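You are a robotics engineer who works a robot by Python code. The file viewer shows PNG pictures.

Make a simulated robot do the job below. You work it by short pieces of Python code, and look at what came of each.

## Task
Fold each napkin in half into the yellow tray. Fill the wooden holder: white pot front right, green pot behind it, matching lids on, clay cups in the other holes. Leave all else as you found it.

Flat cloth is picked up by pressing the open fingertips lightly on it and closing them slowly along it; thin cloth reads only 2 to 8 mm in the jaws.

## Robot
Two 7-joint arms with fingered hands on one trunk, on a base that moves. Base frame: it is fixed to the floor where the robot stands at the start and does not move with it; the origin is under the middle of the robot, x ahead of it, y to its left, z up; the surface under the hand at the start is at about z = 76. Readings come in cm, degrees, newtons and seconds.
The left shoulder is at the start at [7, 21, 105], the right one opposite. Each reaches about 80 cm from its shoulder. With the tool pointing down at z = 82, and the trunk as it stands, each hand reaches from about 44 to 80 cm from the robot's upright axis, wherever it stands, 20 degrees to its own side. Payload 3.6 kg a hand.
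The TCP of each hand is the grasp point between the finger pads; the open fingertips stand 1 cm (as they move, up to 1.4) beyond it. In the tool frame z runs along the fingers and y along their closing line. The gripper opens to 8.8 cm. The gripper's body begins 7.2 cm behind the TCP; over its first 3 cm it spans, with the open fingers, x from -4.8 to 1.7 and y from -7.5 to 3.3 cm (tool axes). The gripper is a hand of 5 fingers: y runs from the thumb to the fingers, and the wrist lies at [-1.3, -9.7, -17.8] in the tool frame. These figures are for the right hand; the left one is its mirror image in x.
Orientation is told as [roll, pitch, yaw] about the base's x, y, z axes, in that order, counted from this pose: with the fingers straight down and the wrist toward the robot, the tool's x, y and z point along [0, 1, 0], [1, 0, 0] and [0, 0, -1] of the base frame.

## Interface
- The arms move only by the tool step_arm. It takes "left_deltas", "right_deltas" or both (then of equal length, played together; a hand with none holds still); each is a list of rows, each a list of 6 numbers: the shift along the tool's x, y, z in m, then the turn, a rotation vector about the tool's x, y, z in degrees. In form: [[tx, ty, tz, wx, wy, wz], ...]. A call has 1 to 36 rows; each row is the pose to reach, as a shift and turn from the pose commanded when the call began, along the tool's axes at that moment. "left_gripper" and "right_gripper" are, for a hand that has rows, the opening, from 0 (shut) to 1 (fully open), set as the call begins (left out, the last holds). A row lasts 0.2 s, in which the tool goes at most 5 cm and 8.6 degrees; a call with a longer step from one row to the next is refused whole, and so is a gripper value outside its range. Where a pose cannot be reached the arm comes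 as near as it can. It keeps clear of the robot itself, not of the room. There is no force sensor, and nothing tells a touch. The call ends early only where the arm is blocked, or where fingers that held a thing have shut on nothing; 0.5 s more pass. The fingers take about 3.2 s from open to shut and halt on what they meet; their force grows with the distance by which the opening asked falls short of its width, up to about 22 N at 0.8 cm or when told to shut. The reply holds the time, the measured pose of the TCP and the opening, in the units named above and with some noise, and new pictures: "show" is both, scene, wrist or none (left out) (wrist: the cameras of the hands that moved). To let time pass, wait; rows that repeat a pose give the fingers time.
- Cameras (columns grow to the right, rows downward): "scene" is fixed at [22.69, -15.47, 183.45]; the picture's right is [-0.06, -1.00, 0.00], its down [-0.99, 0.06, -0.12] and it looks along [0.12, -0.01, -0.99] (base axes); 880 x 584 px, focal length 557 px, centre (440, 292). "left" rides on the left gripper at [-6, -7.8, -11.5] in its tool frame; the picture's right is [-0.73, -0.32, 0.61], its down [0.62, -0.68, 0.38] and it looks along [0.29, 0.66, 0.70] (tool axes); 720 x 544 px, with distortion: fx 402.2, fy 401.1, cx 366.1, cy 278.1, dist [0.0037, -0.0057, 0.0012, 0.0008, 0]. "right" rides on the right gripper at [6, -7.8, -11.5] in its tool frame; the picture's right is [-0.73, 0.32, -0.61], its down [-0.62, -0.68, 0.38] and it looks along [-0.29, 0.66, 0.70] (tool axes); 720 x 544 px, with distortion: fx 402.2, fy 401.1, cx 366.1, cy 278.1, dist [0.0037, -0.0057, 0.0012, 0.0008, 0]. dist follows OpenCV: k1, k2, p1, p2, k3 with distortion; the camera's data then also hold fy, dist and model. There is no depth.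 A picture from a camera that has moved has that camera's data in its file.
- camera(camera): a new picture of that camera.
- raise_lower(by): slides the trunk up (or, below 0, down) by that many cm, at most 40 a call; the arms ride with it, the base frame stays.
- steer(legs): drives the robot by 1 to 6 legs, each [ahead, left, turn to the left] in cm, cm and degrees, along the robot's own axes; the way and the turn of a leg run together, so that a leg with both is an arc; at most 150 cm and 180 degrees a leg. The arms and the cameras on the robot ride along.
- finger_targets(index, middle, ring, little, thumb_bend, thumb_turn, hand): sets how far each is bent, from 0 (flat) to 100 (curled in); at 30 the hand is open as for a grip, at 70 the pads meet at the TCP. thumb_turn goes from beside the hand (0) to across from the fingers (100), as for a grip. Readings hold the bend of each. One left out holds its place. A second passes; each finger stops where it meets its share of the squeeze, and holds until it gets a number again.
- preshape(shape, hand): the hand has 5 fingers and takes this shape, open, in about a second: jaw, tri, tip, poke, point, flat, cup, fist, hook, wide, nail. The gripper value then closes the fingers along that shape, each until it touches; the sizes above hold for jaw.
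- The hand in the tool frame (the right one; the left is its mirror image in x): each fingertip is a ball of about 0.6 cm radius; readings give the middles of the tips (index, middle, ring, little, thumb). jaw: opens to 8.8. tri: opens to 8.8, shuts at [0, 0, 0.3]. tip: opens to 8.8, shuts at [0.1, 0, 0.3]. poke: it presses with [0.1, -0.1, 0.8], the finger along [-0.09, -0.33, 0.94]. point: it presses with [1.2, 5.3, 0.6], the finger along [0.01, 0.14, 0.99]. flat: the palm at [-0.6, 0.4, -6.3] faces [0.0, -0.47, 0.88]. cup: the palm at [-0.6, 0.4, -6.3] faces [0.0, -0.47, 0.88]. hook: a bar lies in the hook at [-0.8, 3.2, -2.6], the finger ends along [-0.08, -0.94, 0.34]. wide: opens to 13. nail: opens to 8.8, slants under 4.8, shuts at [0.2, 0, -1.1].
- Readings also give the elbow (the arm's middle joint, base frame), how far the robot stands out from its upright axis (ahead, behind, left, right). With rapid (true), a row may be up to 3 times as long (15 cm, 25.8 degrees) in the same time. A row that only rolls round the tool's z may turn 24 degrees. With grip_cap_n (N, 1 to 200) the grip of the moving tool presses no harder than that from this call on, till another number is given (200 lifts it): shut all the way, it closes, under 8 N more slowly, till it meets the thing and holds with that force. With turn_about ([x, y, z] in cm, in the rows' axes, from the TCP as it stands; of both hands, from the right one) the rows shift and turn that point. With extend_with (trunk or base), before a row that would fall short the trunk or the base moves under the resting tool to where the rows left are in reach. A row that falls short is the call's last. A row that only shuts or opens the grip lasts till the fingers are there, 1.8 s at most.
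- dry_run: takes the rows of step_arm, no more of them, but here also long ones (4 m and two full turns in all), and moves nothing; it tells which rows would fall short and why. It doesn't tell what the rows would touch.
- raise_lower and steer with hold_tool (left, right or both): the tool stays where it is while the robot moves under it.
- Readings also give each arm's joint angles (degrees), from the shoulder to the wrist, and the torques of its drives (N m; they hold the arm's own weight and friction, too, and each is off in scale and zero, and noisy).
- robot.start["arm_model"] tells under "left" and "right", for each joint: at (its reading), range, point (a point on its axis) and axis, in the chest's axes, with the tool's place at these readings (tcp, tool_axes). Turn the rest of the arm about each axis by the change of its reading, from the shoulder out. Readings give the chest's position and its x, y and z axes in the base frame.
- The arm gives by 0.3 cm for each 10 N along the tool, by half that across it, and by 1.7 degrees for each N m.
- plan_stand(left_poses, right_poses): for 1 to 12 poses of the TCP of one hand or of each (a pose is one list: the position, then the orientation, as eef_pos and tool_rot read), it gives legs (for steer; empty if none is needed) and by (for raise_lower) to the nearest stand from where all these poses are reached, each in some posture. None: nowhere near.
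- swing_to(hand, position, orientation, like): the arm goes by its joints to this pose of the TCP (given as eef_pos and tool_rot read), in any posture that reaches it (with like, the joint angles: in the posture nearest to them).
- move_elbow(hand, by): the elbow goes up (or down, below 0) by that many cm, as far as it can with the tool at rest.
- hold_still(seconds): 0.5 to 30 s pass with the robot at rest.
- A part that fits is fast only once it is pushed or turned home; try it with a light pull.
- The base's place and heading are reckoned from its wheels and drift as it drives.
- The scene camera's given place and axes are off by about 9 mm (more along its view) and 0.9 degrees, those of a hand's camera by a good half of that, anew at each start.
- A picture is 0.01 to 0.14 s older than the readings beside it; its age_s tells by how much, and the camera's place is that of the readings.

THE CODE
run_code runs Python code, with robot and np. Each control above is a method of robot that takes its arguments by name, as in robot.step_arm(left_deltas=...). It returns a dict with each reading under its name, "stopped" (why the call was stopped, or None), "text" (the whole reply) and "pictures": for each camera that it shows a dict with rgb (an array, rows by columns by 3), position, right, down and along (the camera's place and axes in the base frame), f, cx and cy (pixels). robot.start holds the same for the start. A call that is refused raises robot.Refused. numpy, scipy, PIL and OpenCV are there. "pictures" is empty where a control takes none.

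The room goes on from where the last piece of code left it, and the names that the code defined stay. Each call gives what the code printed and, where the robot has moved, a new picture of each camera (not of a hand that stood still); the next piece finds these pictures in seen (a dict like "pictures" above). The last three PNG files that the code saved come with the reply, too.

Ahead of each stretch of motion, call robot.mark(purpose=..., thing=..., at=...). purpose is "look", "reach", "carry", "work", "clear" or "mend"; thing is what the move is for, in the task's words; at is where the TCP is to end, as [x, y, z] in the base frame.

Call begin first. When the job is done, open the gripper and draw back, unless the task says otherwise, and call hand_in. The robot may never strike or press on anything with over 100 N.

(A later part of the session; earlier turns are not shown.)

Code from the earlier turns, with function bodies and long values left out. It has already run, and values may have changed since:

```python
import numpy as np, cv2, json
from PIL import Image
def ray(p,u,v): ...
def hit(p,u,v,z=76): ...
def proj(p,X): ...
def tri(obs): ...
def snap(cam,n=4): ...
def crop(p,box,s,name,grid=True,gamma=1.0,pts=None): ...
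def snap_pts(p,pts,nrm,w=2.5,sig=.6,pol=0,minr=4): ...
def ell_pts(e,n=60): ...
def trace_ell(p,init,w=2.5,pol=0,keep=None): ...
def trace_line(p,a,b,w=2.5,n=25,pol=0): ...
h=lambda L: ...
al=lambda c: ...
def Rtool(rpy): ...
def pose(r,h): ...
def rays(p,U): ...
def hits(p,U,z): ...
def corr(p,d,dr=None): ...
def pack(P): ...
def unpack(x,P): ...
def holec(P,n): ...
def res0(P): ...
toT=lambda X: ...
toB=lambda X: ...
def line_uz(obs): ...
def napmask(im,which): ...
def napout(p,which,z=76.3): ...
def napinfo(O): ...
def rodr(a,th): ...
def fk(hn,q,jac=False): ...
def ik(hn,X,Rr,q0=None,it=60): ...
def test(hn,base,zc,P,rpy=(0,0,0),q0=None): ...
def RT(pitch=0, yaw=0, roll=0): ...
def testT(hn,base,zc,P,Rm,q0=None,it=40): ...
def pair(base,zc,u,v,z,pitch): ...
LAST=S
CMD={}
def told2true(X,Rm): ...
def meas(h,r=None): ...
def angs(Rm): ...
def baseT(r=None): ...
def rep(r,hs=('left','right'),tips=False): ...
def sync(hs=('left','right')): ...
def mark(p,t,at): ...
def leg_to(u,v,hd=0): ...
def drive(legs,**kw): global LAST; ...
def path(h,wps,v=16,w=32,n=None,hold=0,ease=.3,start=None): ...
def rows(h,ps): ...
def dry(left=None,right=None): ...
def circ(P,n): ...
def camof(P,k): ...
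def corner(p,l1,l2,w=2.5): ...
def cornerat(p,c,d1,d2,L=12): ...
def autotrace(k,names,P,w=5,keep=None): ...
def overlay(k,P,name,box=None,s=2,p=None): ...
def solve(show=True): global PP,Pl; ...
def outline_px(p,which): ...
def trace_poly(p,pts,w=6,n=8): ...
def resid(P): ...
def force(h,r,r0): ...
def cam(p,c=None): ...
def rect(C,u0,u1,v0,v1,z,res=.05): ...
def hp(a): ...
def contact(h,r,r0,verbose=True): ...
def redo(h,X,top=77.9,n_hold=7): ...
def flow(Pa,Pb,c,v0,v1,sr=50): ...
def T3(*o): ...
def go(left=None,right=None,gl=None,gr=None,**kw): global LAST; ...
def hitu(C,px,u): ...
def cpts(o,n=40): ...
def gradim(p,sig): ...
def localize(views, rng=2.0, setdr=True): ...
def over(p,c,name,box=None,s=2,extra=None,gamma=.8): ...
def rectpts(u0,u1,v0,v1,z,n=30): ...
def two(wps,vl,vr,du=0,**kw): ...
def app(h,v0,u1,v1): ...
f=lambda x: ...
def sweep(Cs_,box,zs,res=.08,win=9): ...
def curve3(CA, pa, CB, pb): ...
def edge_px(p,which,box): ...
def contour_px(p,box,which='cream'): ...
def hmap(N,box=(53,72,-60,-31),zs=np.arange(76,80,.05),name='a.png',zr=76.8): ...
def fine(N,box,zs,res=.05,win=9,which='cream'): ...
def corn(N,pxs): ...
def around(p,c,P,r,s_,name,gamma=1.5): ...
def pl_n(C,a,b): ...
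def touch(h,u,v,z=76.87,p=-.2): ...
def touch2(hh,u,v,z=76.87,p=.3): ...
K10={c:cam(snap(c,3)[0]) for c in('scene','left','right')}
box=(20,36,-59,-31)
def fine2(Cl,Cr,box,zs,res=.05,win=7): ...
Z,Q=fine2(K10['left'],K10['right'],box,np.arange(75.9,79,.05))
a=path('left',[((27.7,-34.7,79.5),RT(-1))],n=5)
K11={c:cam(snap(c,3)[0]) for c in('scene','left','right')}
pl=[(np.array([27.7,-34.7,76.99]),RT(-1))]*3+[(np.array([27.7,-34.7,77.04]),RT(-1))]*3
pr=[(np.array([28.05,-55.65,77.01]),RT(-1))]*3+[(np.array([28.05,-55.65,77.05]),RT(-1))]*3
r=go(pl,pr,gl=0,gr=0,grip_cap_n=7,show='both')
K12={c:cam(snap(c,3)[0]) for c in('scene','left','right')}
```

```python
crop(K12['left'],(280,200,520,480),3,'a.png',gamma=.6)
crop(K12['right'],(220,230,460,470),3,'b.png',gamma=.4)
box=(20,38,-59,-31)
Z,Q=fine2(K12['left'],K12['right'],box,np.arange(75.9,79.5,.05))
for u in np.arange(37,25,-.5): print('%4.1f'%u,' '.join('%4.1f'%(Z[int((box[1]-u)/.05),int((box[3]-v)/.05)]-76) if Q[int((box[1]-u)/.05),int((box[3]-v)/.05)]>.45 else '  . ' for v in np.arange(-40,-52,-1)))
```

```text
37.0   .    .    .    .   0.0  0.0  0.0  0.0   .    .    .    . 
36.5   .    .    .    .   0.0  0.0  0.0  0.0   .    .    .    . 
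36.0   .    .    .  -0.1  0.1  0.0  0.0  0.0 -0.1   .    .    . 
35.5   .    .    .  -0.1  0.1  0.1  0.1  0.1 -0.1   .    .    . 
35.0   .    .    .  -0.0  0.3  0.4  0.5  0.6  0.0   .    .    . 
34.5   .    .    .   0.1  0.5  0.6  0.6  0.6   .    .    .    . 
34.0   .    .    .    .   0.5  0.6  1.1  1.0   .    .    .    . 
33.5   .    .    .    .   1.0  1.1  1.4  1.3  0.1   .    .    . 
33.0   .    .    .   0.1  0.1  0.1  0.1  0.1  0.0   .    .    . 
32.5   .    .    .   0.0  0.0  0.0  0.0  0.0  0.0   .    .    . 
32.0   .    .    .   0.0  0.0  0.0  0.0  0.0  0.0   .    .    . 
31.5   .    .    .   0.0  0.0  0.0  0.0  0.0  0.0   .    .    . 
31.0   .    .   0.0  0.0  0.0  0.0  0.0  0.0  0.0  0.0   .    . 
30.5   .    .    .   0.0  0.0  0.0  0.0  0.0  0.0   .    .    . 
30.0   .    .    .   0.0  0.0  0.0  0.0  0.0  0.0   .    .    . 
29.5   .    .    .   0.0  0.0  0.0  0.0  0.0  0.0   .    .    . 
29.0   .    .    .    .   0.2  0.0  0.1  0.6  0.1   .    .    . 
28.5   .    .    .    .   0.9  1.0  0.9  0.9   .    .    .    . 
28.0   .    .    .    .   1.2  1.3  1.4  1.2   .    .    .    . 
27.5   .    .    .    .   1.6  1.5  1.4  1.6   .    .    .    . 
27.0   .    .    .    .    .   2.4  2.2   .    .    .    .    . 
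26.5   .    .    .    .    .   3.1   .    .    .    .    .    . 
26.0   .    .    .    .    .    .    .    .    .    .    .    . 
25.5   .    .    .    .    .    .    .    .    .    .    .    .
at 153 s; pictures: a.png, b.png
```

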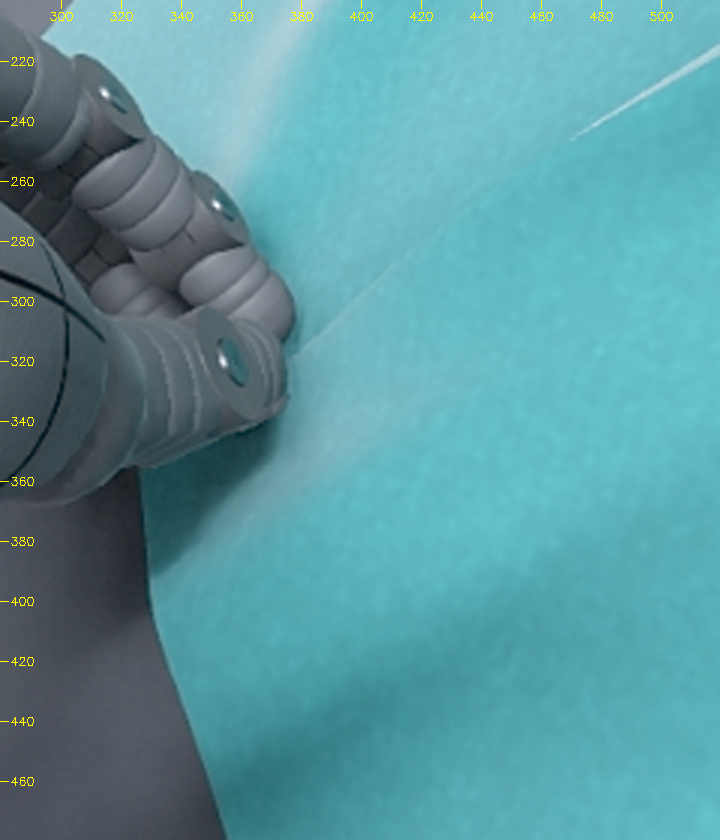

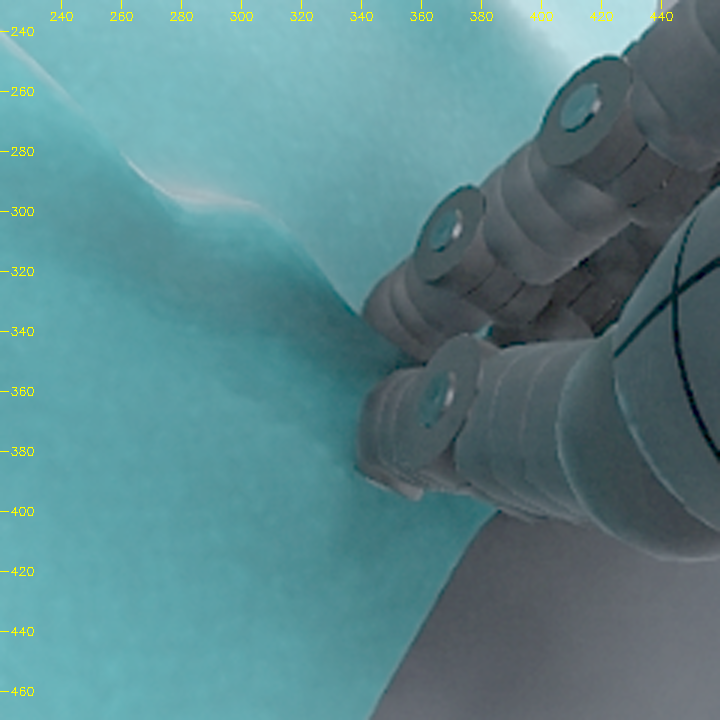

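```python
mark('carry','teal napkin',(27.7,-45.2,80.6))
pl=path('left',[((27.2,-34.9,80.6),RT(-1))],n=5);pr=path('right',[((28.05,-55.45,80.6),RT(-1))],n=5)
r=go(pl,pr,show='both')
rep(r,tips=True)
K13={c:cam(snap(c,3)[0]) for c in('scene','left','right')}
Image.fromarray(rect(K13['scene'],14,42,-60,-30,76.1,.04)).save('c.png')
```

```text
STOPPED stopped in row 5 (left hand): the held thing left the tool; the commanded pose is now the measured one
t 154.7 stopped stopped in row 5 (left hand): the held thing left the tool; the commanded pose is now the measured one base [-12.66 -44.29  -0.18] chest z 105.25
  left [ 27.34 -34.89  80.52] p/y/r [-1.1  -0.08  0.2 ] w 0.0 q [109.0, 35.0, -126.0, 140.0, 45.0, -75.0, 116.0] tq [11.52, -0.18, 4.61, 0.56, -0.41, -0.18, 0.04]
     off cmd [0. 0. 0.]
     tips [[-0.51, 0.67, 0.44], [0.88, 0.92, 0.33], [2.32, 0.32, 0.02], [3.63, 0.35, -1.03], [0.06, -0.3, 0.36]] [69.0, 68.0, 71.0, 71.0, 70.0, 100.0]
  right [ 28.17 -55.46  80.62] p/y/r [-0.9  -0.18 -0.2 ] w 0.0 q [108.0, 39.0, -124.0, 139.0, 45.0, -74.0, 111.0] tq [10.89, -0.34, 4.97, 0.25, -0.37, -0.17, 0.02]
     off cmd [0. 0. 0.]
     tips [[0.63, 0.22, 0.29], [-0.88, 0.44, 0.41], [-2.32, -0.08, 0.04], [-3.59, -0.07, -1.08], [-0.02, -0.77, 0.47]] [70.0, 70.0, 72.0, 72.0, 70.0, 100.0]
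  !! ["left joints allow a turn about the tool's z of: [60.0, -100.0]", "right joints allow a turn about the tool's z of: [100.0, -60.0]", 'stopped in row 5 (left hand): the held thing left the tool; the commanded pose is now the measured one']
at 155 s; pictures: scene, right, left, c.png
```

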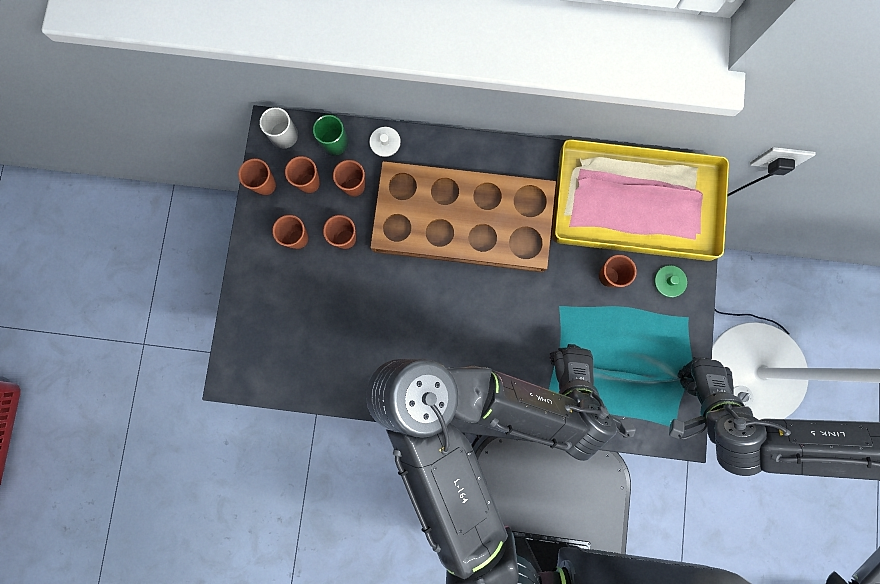

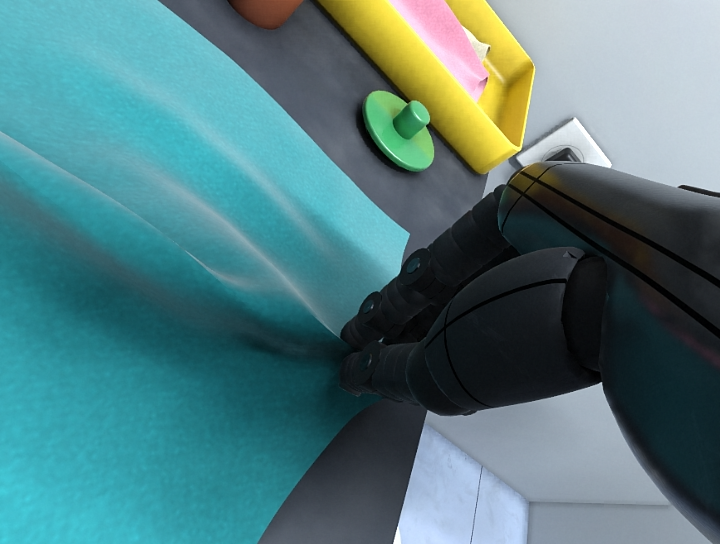

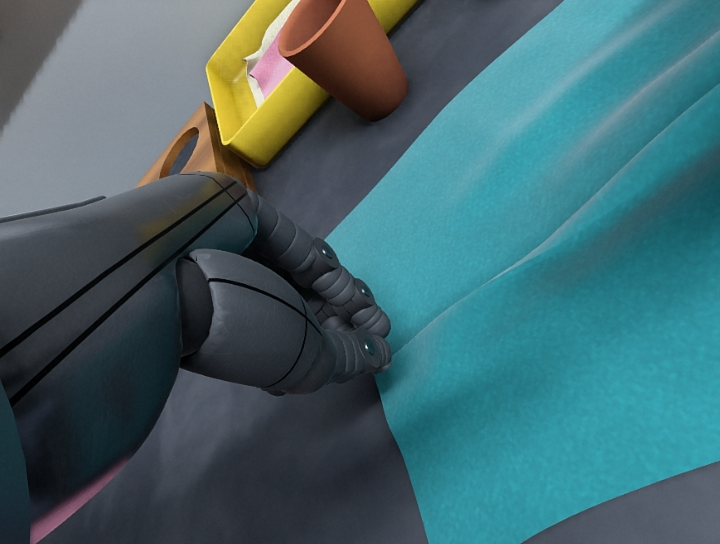

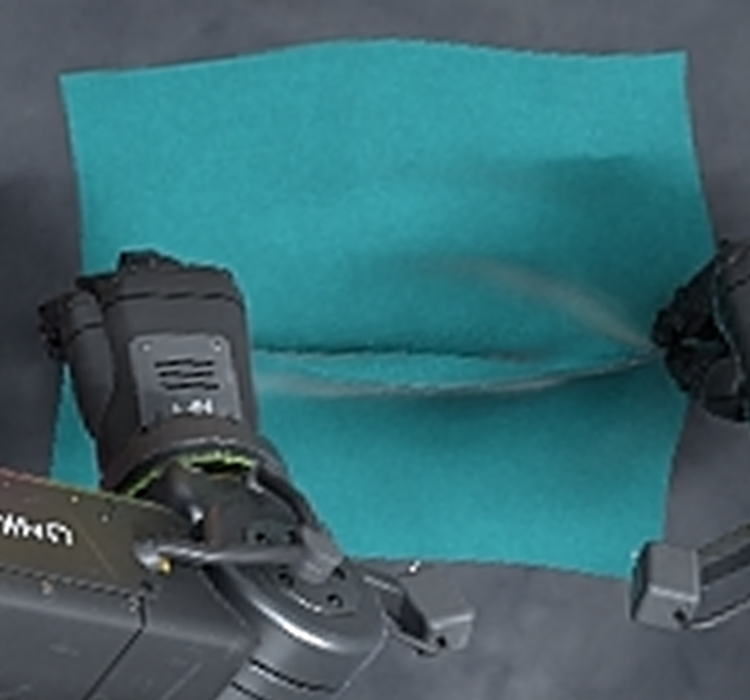

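```python
crop(K13['left'],(330,200,600,544),3,'a.png',gamma=.7)
Cl,Cr,Cs=K13['left'],K13['right'],K13['scene']
for z in(76.1,77,77.5,78,78.5):
    print(z,[np.round(toT(hits(Cl,np.array([p],float),z)[0][0])[:2],1).tolist() for p in[(392,357),(420,330),(460,300),(505,272),(550,240)]])
print([np.round(toT(hits(Cl,np.array([p],float),76.1)[0][0])[:2],1).tolist() for p in[(375,375),(384,415),(398,445),(415,500),(428,540),(520,540),(600,505),(715,463)]])
box=(20,38,-59,-31)
Z,Q=fine2(Cl,Cr,box,np.arange(75.9,80.5,.05))
for u in np.arange(31,23,-.5): print('%4.1f'%u,' '.join('%4.1f'%(Z[int((box[1]-u)/.05),int((box[3]-v)/.05)]-76) if Q[int((box[1]-u)/.05),int((box[3]-v)/.05)]>.45 else '  . ' for v in np.arange(-39,-52,-1)))
```

```text
76.1 [[29.0, -33.7], [29.2, -35.6], [29.2, -37.9], [28.9, -40.2], [28.9, -42.4]]
77 [[28.4, -34.1], [28.7, -35.9], [28.7, -38.1], [28.4, -40.3], [28.3, -42.3]]
77.5 [[28.2, -34.3], [28.4, -36.0], [28.3, -38.2], [28.1, -40.3], [28.0, -42.3]]
78 [[27.9, -34.5], [28.1, -36.2], [28.0, -38.3], [27.8, -40.3], [27.7, -42.2]]
78.5 [[27.6, -34.7], [27.8, -36.4], [27.7, -38.4], [27.5, -40.3], [27.5, -42.2]]
[[28.8, -32.4], [26.8, -32.1], [25.3, -32.2], [23.2, -32.0], [21.8, -31.8], [20.5, -35.1], [20.3, -38.0], [20.0, -41.3]]
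31.0   .    .    .   0.1  0.1  0.2  4.4  0.7  1.1  1.2  1.1  1.2   . 
30.5   .    .    .   0.1  0.2  0.3  0.6  0.9  1.3  1.7  1.4  1.5   . 
30.0   .    .    .    .   0.3  0.4  0.6 -0.1  2.3  1.8  1.8   .    . 
29.5   .    .    .    .   0.3  0.5  0.7  0.8  3.2  2.5   .    .    . 
29.0   .    .    .    .   0.3  0.7  1.4  1.3  3.6  3.1   .    .    . 
28.5   .    .    .    .   1.0  1.5  2.0  2.1  2.5  2.2   .    .    . 
28.0   .    .    .    .    .   2.0  2.5  2.3  3.2  3.2   .    .    . 
27.5   .    .    .    .    .   2.7  3.0  3.2  3.4  3.3   .    .    . 
27.0   .    .    .    .    .    .   3.5  3.2   .    .    .    .    . 
26.5   .    .    .    .    .    .    .   4.4   .    .    .    .    . 
26.0   .    .    .    .    .    .    .    .    .    .    .    .    . 
25.5   .    .    .    .    .    .    .    .    .    .    .    .    . 
25.0   .    .    .    .    .    .    .    .    .    .    .    .    . 
24.5   .    .    .    .    .    .    .    .    .    .    .    .    . 
24.0   .    .    .    .    .    .    .    .    .    .    .    .    . 
23.5   .    .    .    .    .    .    .    .    .    .    .    .    .
at 155 s; pictures: a.png
```

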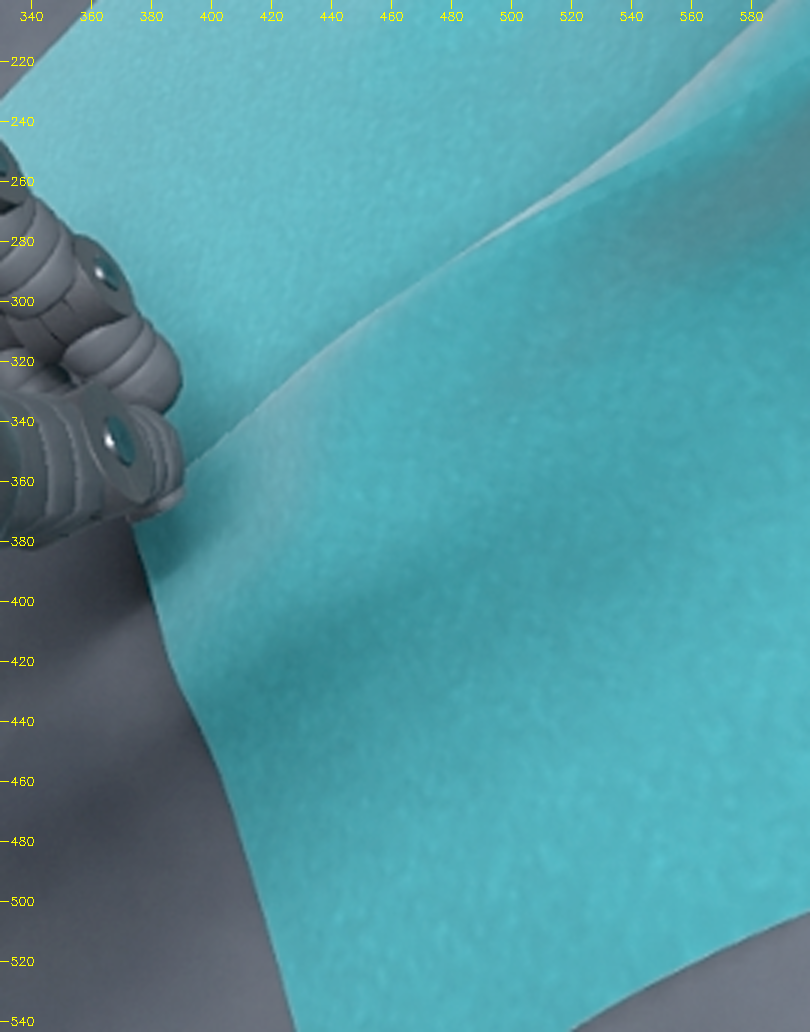

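```python
mark('mend','teal napkin',(27.3,-35.6,80.8))
pl=path('left',[((27.2,-35.6,80.8),RT(-1))],n=7);pr=path('right',[((27.6,-55.5,83.3),RT(0))],n=7)
r=go(pl,pr,gl=.62,show='both')
rep(r,tips=True)
K14={c:cam(snap(c,3)[0]) for c in('scene','left','right')}
Image.fromarray(rect(K14['scene'],14,42,-60,-30,76.1,.04)).save('c.png')
Cl,Cr=K14['left'],K14['right']
Z,Q=fine2(Cl,Cr,box,np.arange(75.9,82,.05))
for u in np.arange(31,23,-.5): print('%4.1f'%u,' '.join('%4.1f'%(Z[int((box[1]-u)/.05),int((box[3]-v)/.05)]-76) if Q[int((box[1]-u)/.05),int((box[3]-v)/.05)]>.45 else '  . ' for v in np.arange(-37,-52,-1)))
```

```text
t 156.8 stopped None base [-12.66 -44.29  -0.18] chest z 105.35
  left [ 27.21 -35.57  80.82] p/y/r [-1.1  -0.08  0.2 ] w 5.59 q [112.0, 32.0, -127.0, 139.0, 46.0, -73.0, 118.0] tq [12.25, -0.53, 4.69, 0.7, -0.35, -0.26, 0.06]
     off cmd [0.01 0.03 0.02]
     tips [[-0.55, 3.3, 0.31], [0.9, 3.32, 0.3], [2.21, 3.43, 0.07], [3.57, 3.5, -1.05], [0.0, -3.4, 0.28]] [45.0, 45.0, 45.0, 45.0, 44.0, 100.0]
  right [ 27.57 -55.5   83.28] p/y/r [-0.   -0.18  0.  ] w 0.0 q [114.0, 38.0, -125.0, 142.0, 48.0, -73.0, 113.0] tq [10.61, -1.51, 4.82, -0.28, -0.37, -0.25, 0.02]
     off cmd [-0.03 -0.   -0.02]
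     tips [[0.63, 0.22, 0.29], [-0.88, 0.44, 0.41], [-2.32, -0.08, 0.04], [-3.59, -0.07, -1.08], [-0.02, -0.77, 0.47]] [70.0, 70.0, 72.0, 72.0, 70.0, 100.0]
  !! ["left joints allow a turn about the tool's z of: [60.0, -100.0]", "right joints allow a turn about the tool's z of: [100.0, -60.0]"]
31.0   .    .    .    .   3.2  1.1   .   2.0  2.6 -0.1 -0.1  3.1  3.3  3.7  0.8
30.5   .    .    .    .    .   1.1  1.5  2.0  2.6  0.1  0.4  3.4  3.6  3.8  1.1
30.0   .    .    .    .    .    .   1.4  0.2  0.0  0.4  1.1  3.9  3.9  4.0   . 
29.5   .    .    .    .    .    .   1.5  1.0  0.0  1.3  1.6  4.0  4.2   .    . 
29.0   .    .    .    .    .    .   1.7  1.8  2.3  1.8  1.8  3.9   .    .    . 
28.5   .    .    .    .    .    .   2.1  2.5  2.6  2.8  3.2  4.1   .    .    . 
28.0   .    .    .    .    .    .    .   3.0  3.6  3.3  3.3  4.7   .    .    . 
27.5   .    .    .    .    .    .    .   3.4  4.1  4.4  4.4  4.7   .    .    . 
27.0   .    .    .    .    .    .    .   4.2  4.6  4.8  5.2  5.6   .    .    . 
26.5   .    .    .    .    .    .    .    .   5.3  5.6  5.8   .    .    .    . 
26.0   .    .    .    .    .    .    .    .   5.9  5.9   .    .    .    .    . 
25.5   .    .    .    .    .    .    .    .    .    .    .    .    .    .    . 
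25.0   .    .    .    .    .    .    .    .    .    .    .    .    .    .    . 
24.5   .    .    .    .    .    .    .    .    .    .    .    .    .    .    . 
24.0   .    .    .    .    .    .    .    .    .    .    .    .    .    .    . 
23.5   .    .    .    .    .    .    .    .    .    .    .    .    .    .    .
at 157 s; pictures: scene, right, left, c.png
```

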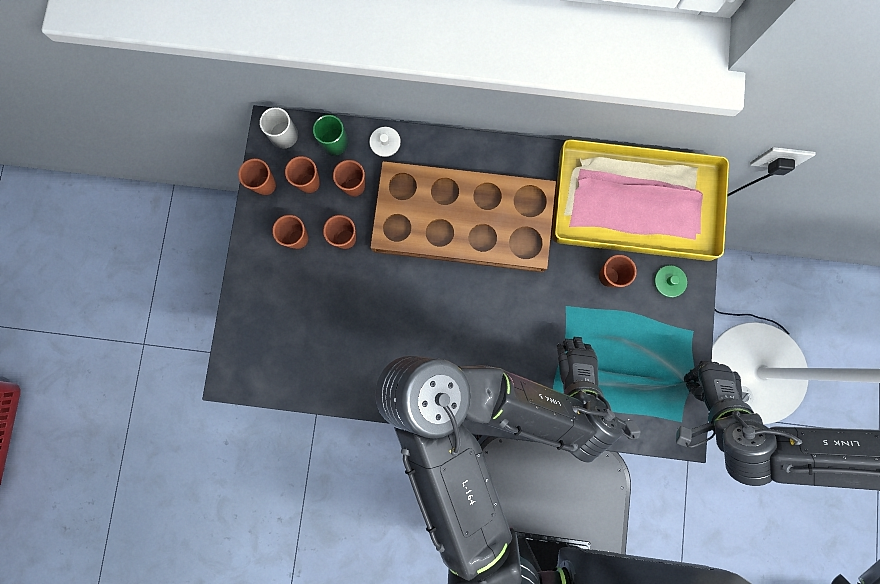

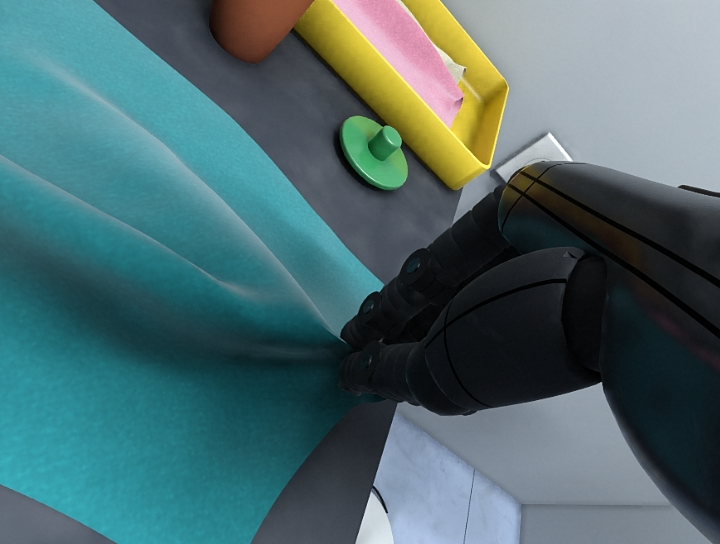

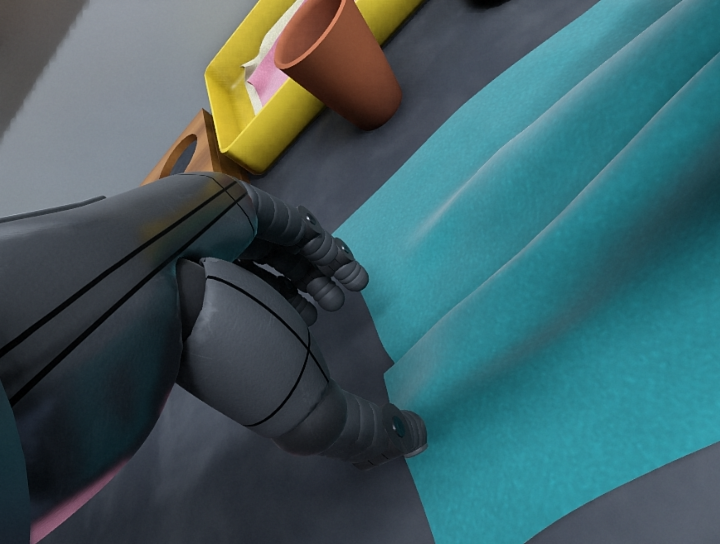

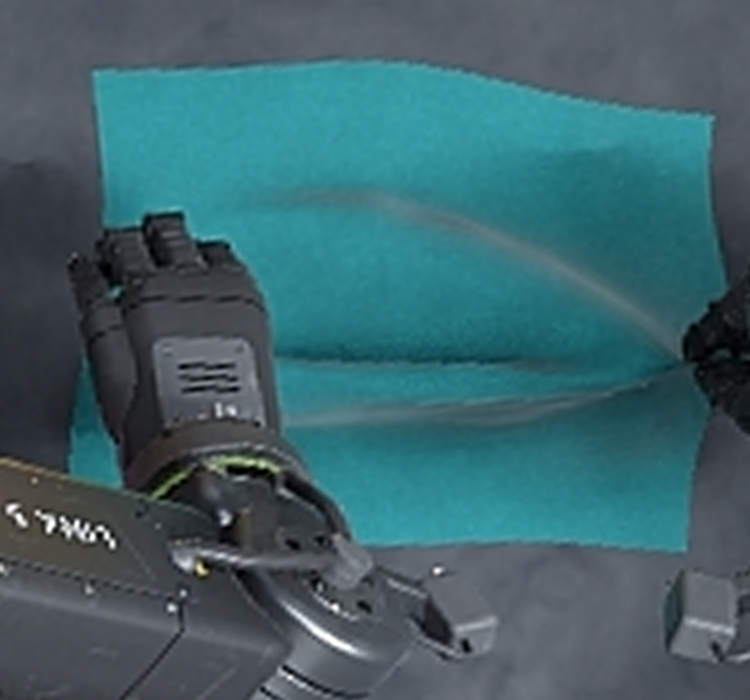

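```python
rep(LAST)
Cl,Cr,Cs=K14['left'],K14['right'],K14['scene']
crop(Cl,(340,250,560,544),3,'a.png',gamma=.7)
for z in(76.1,77,77.5,78,78.5,79):
    print(z,[np.round(toT(hits(Cl,np.array([p],float),z)[0][0])[:2],1).tolist() for p in[(385,374),(393,364),(420,335),(470,292),(530,240)]])
print([np.round(toT(hits(Cl,np.array([p],float),76.1)[0][0])[:2],1).tolist() for p in[(365,300),(380,345),(392,362),(407,465),(420,500),(436,540),(530,538),(600,497),(715,443)]])
```

```text
t 156.8 stopped None base [-12.66 -44.29  -0.18] chest z 105.35
  left [ 27.21 -35.57  80.82] p/y/r [-1.1  -0.08  0.2 ] w 5.59 q [112.0, 32.0, -127.0, 139.0, 46.0, -73.0, 118.0] tq [12.25, -0.53, 4.69, 0.7, -0.35, -0.26, 0.06]
     off cmd [0.01 0.03 0.02]
  right [ 27.57 -55.5   83.28] p/y/r [-0.   -0.18  0.  ] w 0.0 q [114.0, 38.0, -125.0, 142.0, 48.0, -73.0, 113.0] tq [10.61, -1.51, 4.82, -0.28, -0.37, -0.25, 0.02]
     off cmd [-0.03 -0.   -0.02]
  !! ["left joints allow a turn about the tool's z of: [60.0, -100.0]", "right joints allow a turn about the tool's z of: [100.0, -60.0]"]
76.1 [[28.5, -33.5], [28.7, -34.1], [29.1, -36.0], [29.3, -39.2], [29.5, -42.6]]
77 [[28.0, -34.0], [28.2, -34.5], [28.5, -36.4], [28.7, -39.3], [29.0, -42.5]]
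77.5 [[27.7, -34.2], [27.9, -34.8], [28.2, -36.5], [28.4, -39.4], [28.6, -42.5]]
78 [[27.5, -34.5], [27.6, -35.0], [27.9, -36.7], [28.1, -39.4], [28.3, -42.5]]
78.5 [[27.2, -34.7], [27.3, -35.2], [27.6, -36.9], [27.8, -39.5], [28.0, -42.4]]
79 [[26.9, -34.9], [27.0, -35.5], [27.3, -37.0], [27.5, -39.6], [27.7, -42.4]]
[[32.9, -34.2], [30.0, -33.9], [28.8, -34.1], [24.4, -32.7], [23.0, -32.7], [21.6, -32.7], [20.3, -36.1], [20.4, -38.8], [20.3, -42.4]]
at 157 s; pictures: a.png
```

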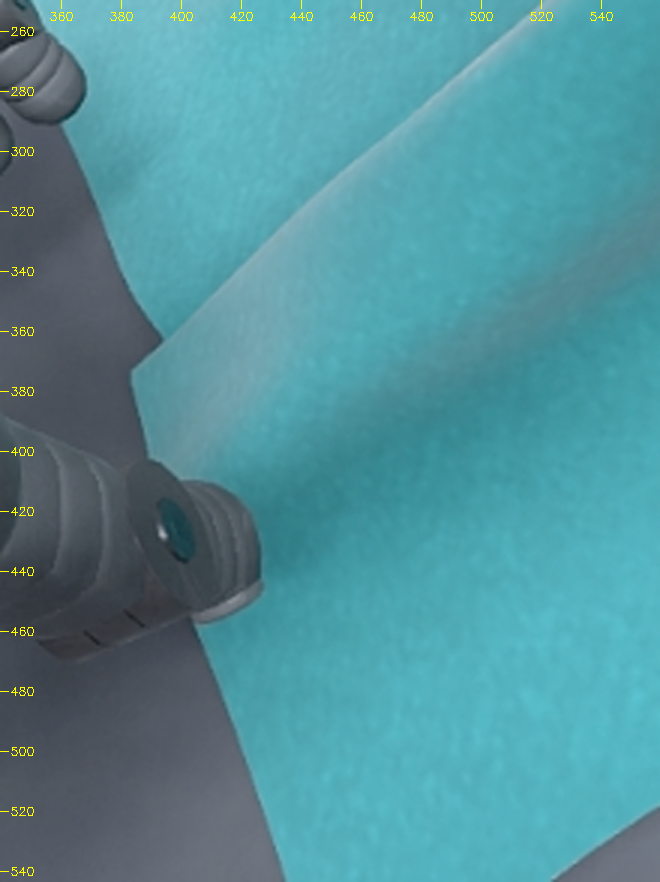

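```python
mark('mend','teal napkin',(26.5,-36.4,77.15))
r=go(path('left',[((26.5,-36.4,79.3),RT(0)),((26.5,-36.4,77.15),RT(0))],n=5))
r=go([CMD['left']]*4,gl=0,grip_cap_n=7,show='both')
rep(r,tips=True)
K15={c:cam(snap(c,3)[0]) for c in('scene','left','right')}
crop(K15['left'],(280,220,560,500),3,'a.png',gamma=.65)
Image.fromarray(rect(K15['scene'],14,42,-60,-30,76.1,.04)).save('c.png')
```

```text
t 161.3 stopped None base [-12.66 -44.29  -0.18] chest z 105.32
  left [ 26.46 -36.36  77.24] p/y/r [-0.1  -0.08 -0.1 ] w 0.0 q [106.0, 28.0, -130.0, 138.0, 38.0, -76.0, 124.0] tq [11.23, 0.03, 3.82, 1.11, -0.24, -0.08, 0.05]
     off cmd [-0.04  0.04  0.09]
     tips [[-0.46, 0.02, 0.34], [0.85, 0.15, 0.47], [2.33, -0.23, -0.05], [3.55, 0.1, -1.01], [0.0, -1.01, 0.4]] [70.0, 71.0, 72.0, 72.0, 70.0, 100.0]
  right [ 27.56 -55.5   83.28] p/y/r [-0.   -0.18  0.  ] w 0.0 q [115.0, 38.0, -125.0, 142.0, 49.0, -73.0, 113.0] tq [10.37, -0.9, 4.82, -0.34, -0.38, -0.25, 0.04]
     off cmd [-0.04 -0.   -0.02]
     tips [[0.63, 0.22, 0.29], [-0.88, 0.44, 0.41], [-2.32, -0.08, 0.04], [-3.59, -0.07, -1.08], [-0.02, -0.77, 0.47]] [70.0, 70.0, 72.0, 72.0, 70.0, 100.0]
  !! ["left joints allow a turn about the tool's z of: [60.0, -60.0]"]
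at 161 s; pictures: scene, left, a.png, c.png
```

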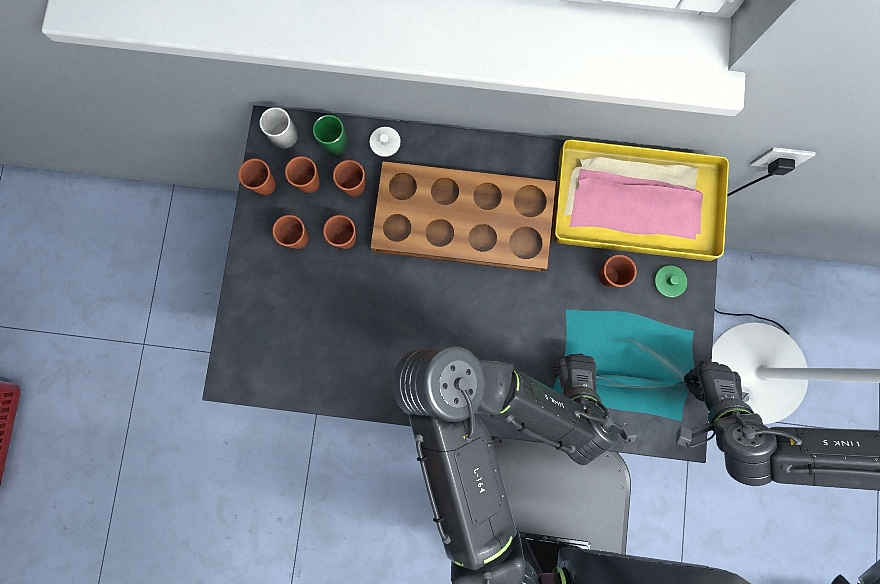

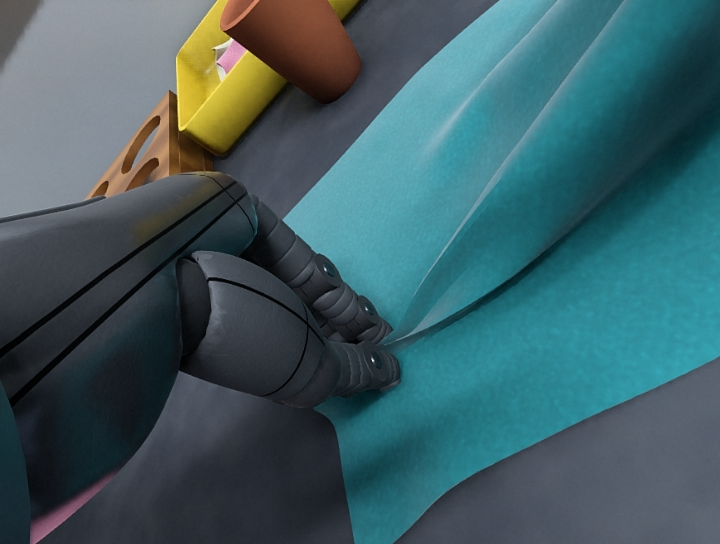

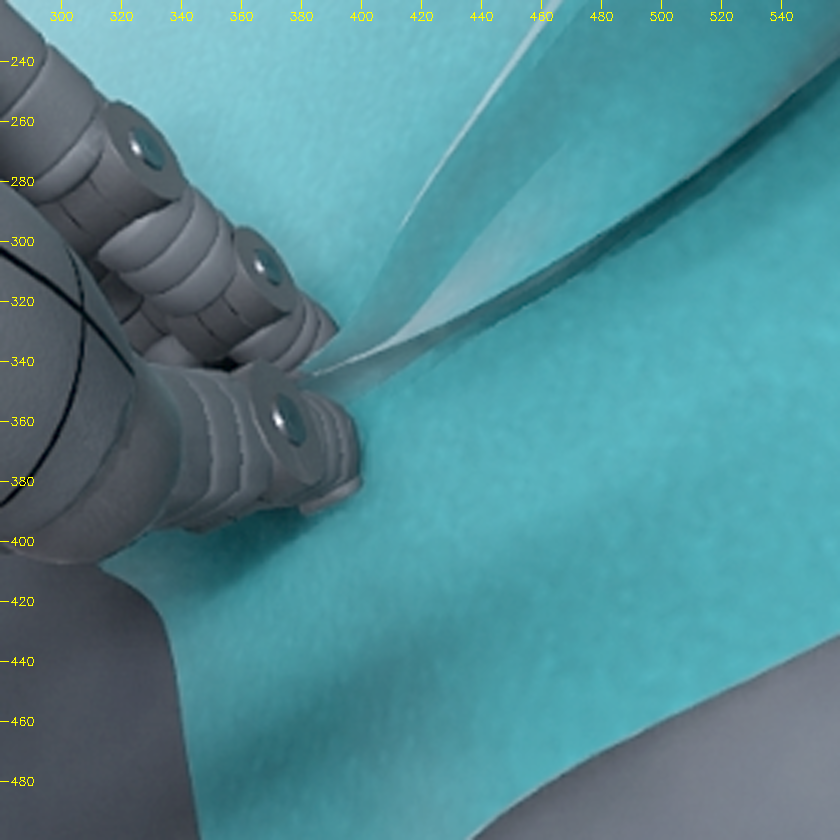

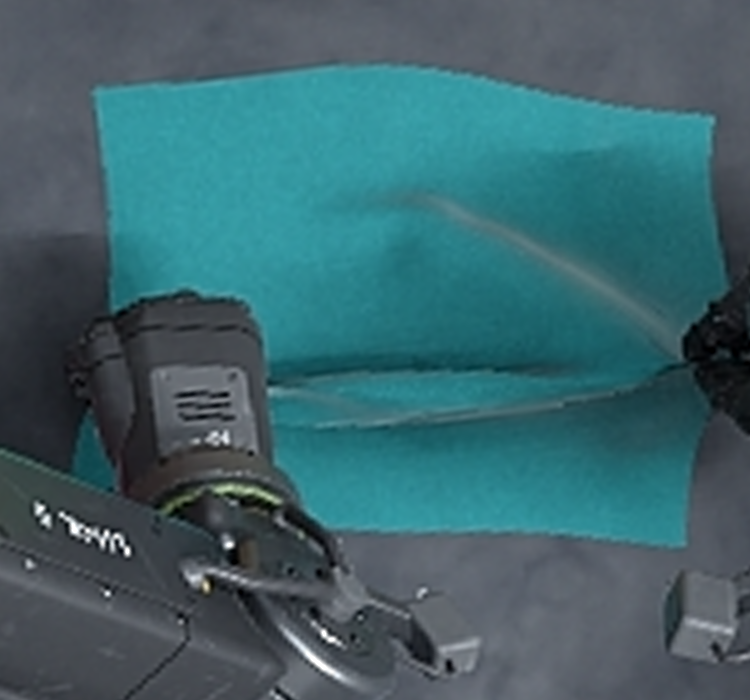

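```python
mark('mend','teal napkin',(26.3,-36.4,77.05))
pl=[(np.array([26.5-.04*i,-36.4,76.97+.016*i]),RT(min(3,1.5*(i+1)))) for i in range(6)]
r=go(pl,gl=.72,grip_cap_n=200,show='both')
rep(r,tips=True)
K16={c:cam(snap(c,3)[0]) for c in('scene','left','right')}
crop(K16['left'],(280,220,560,544),3,'a.png',gamma=.65)
Image.fromarray(np.hstack([rect(K16['scene'],14,42,-60,-30,76.1,.05),rect(K16['left'],14,42,-60,-30,76.1,.05)])).save('c.png')
```

```text
t 163.2 stopped None base [-12.66 -44.29  -0.18] chest z 105.31
  left [ 26.25 -36.45  77.12] p/y/r [ 2.9  -0.08 -0.2 ] w 6.48 q [106.0, 26.0, -132.0, 139.0, 35.0, -78.0, 129.0] tq [11.91, 0.02, 3.59, 0.14, -0.36, -0.37, -0.02]
     off cmd [-0.05 -0.05  0.07]
     tips [[-0.46, 3.74, 0.29], [0.9, 3.68, 0.29], [2.27, 3.84, 0.0], [3.58, 3.83, -1.29], [0.06, -3.96, 0.18]] [41.0, 41.0, 41.0, 42.0, 40.0, 99.0]
  right [ 27.55 -55.53  83.29] p/y/r [-0.   -0.18  0.  ] w 0.0 q [115.0, 38.0, -125.0, 142.0, 49.0, -73.0, 113.0] tq [9.81, -1.42, 4.86, -0.49, -0.4, -0.15, 0.01]
     off cmd [-0.05 -0.03 -0.01]
     tips [[0.63, 0.22, 0.29], [-0.88, 0.44, 0.41], [-2.32, -0.08, 0.04], [-3.59, -0.07, -1.08], [-0.02, -0.77, 0.47]] [70.0, 70.0, 72.0, 72.0, 70.0, 100.0]
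  !! ["left joints allow a turn about the tool's z of: [70.0, -50.0]"]
at 163 s; pictures: scene, left, a.png, c.png
```

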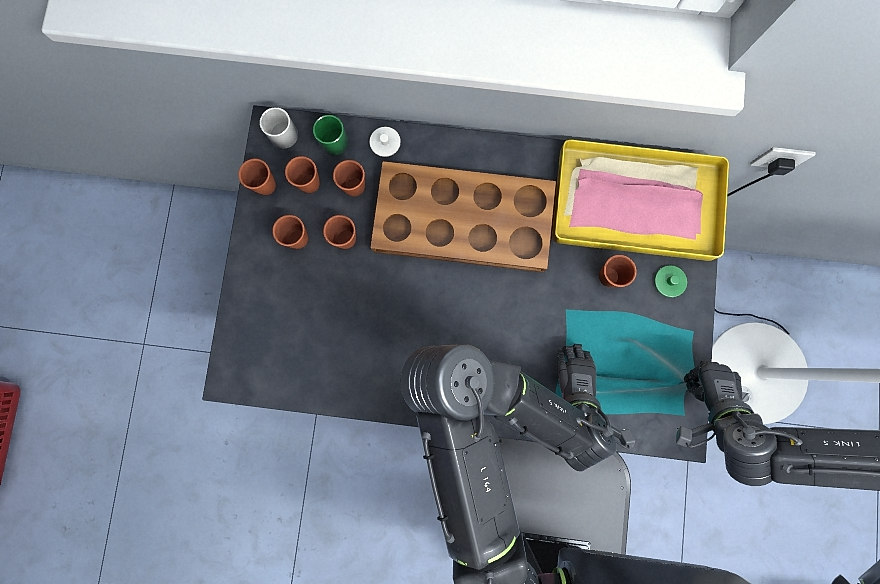

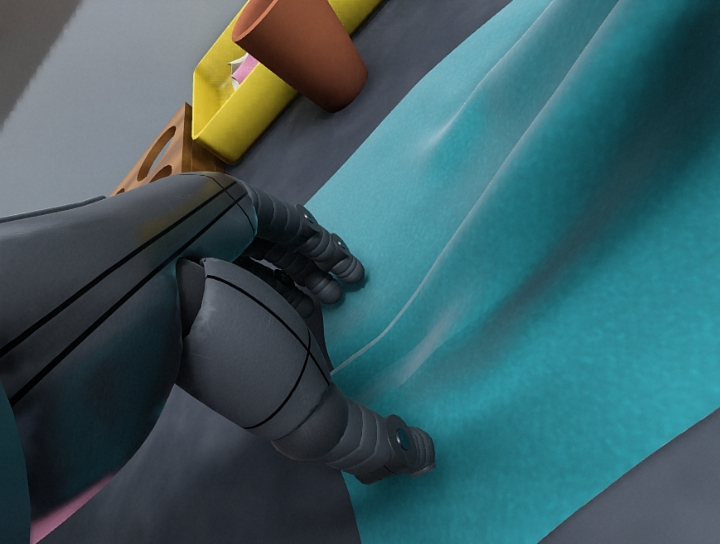

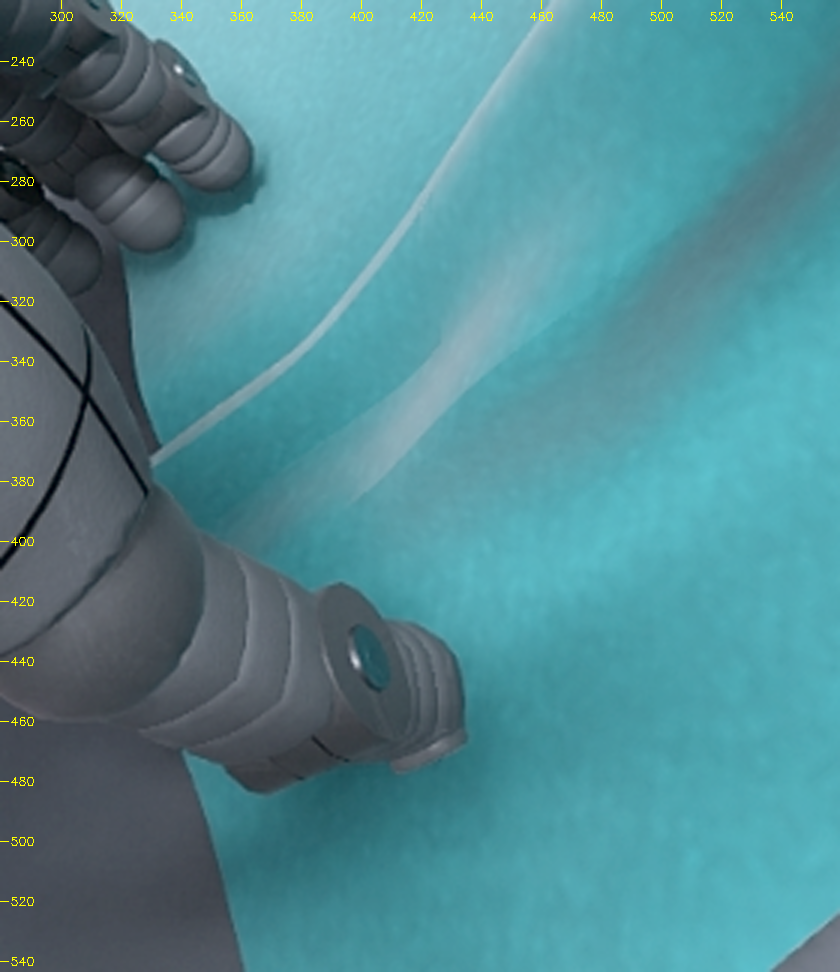

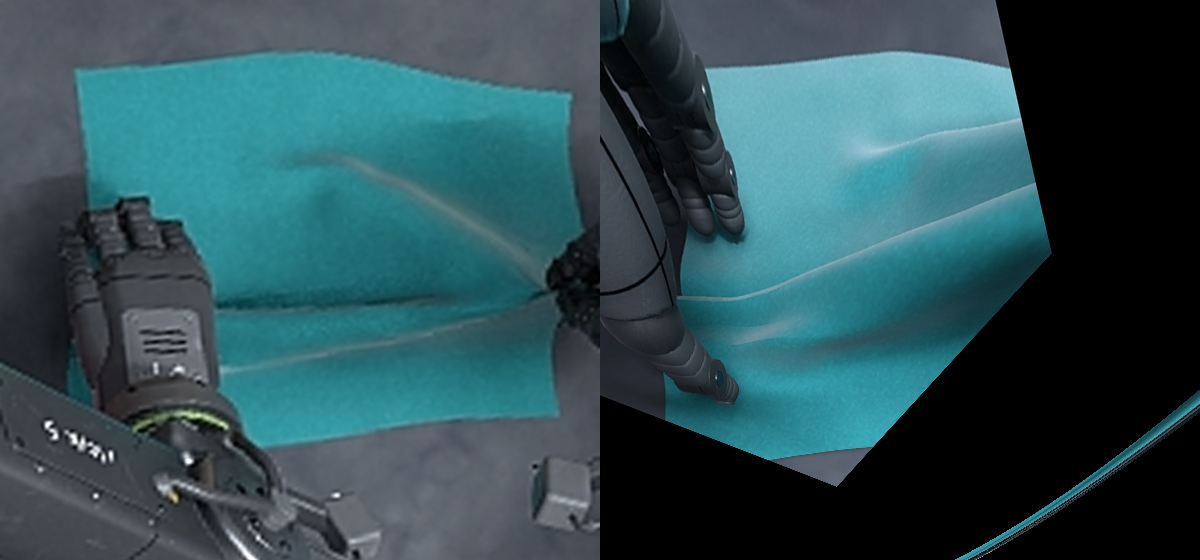

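```python
mark('mend','teal napkin',(25.6,-36.4,77.4))
a=path('left',[((24.3,-36.4,77.03),RT(3))],n=4)
b=path('left',[((24.4,-36.4,77.8),RT(2)),((25.6,-36.4,77.7),RT(0))],n=4,start=a[-1])
print(dry(a+b,None))
```

```text
every row is in reach
left fingertips at the last pose, as now bent (base frame): [[21.7, -42.6, 77.4], [21.9, -41.2, 77.4], [22.2, -39.8, 77.7], [22.6, -38.6, 78.9], [14.2, -40.7, 77.5]]
at 163 s; pictures: scene
```

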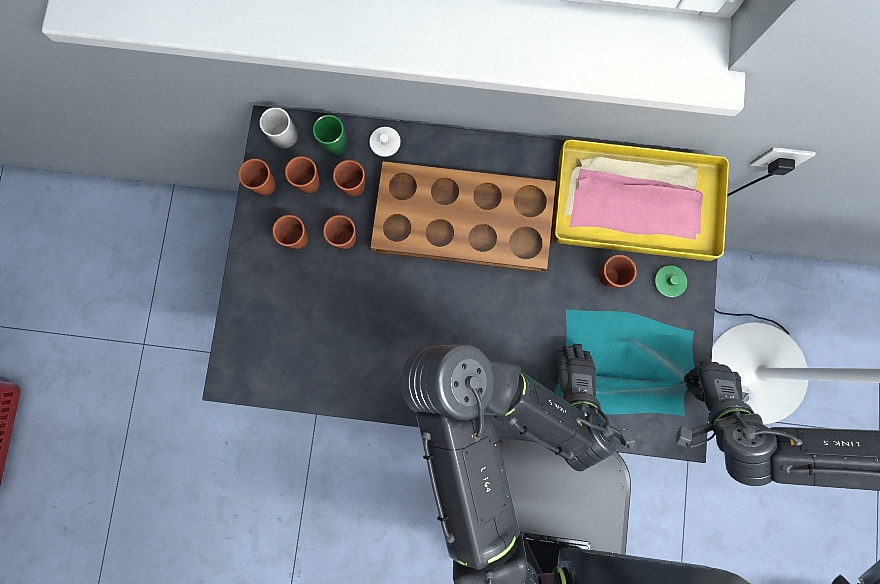

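```python
b=path('left',[((24.4,-36.4,77.7),RT(2)),((25.6,-36.4,77.45),RT(0))],n=4,start=a[-1])
r=go(a+b,show='both')
rep(r,hs=('left',),tips=True)
K17={c:cam(snap(c,3)[0]) for c in('scene','left','right')}
crop(K17['left'],(280,220,560,544),3,'a.png',gamma=.65)
Image.fromarray(np.hstack([rect(K17['scene'],14,42,-60,-30,76.1,.05),rect(K17['left'],14,42,-60,-30,77.5,.05)])).save('c.png')
```

```text
t 165.3 stopped None base [-12.66 -44.29  -0.18] chest z 105.16
  left [ 25.56 -36.38  77.46] p/y/r [ 0.2   0.02 -0.  ] w 6.25 q [112.0, 22.0, -136.0, 140.0, 39.0, -72.0, 133.0] tq [11.98, 0.88, 3.8, 0.49, -0.42, -0.24, 0.01]
     off cmd [-0.04  0.02  0.01]
     tips [[-0.46, 3.74, 0.29], [0.9, 3.68, 0.29], [2.27, 3.84, 0.0], [3.58, 3.83, -1.29], [-0.08, -3.95, 0.18]] [41.0, 41.0, 41.0, 42.0, 42.0, 99.0]
  !! ["left joints allow a turn about the tool's z of: [60.0, -60.0]"]
at 165 s; pictures: scene, left, a.png, c.png
```

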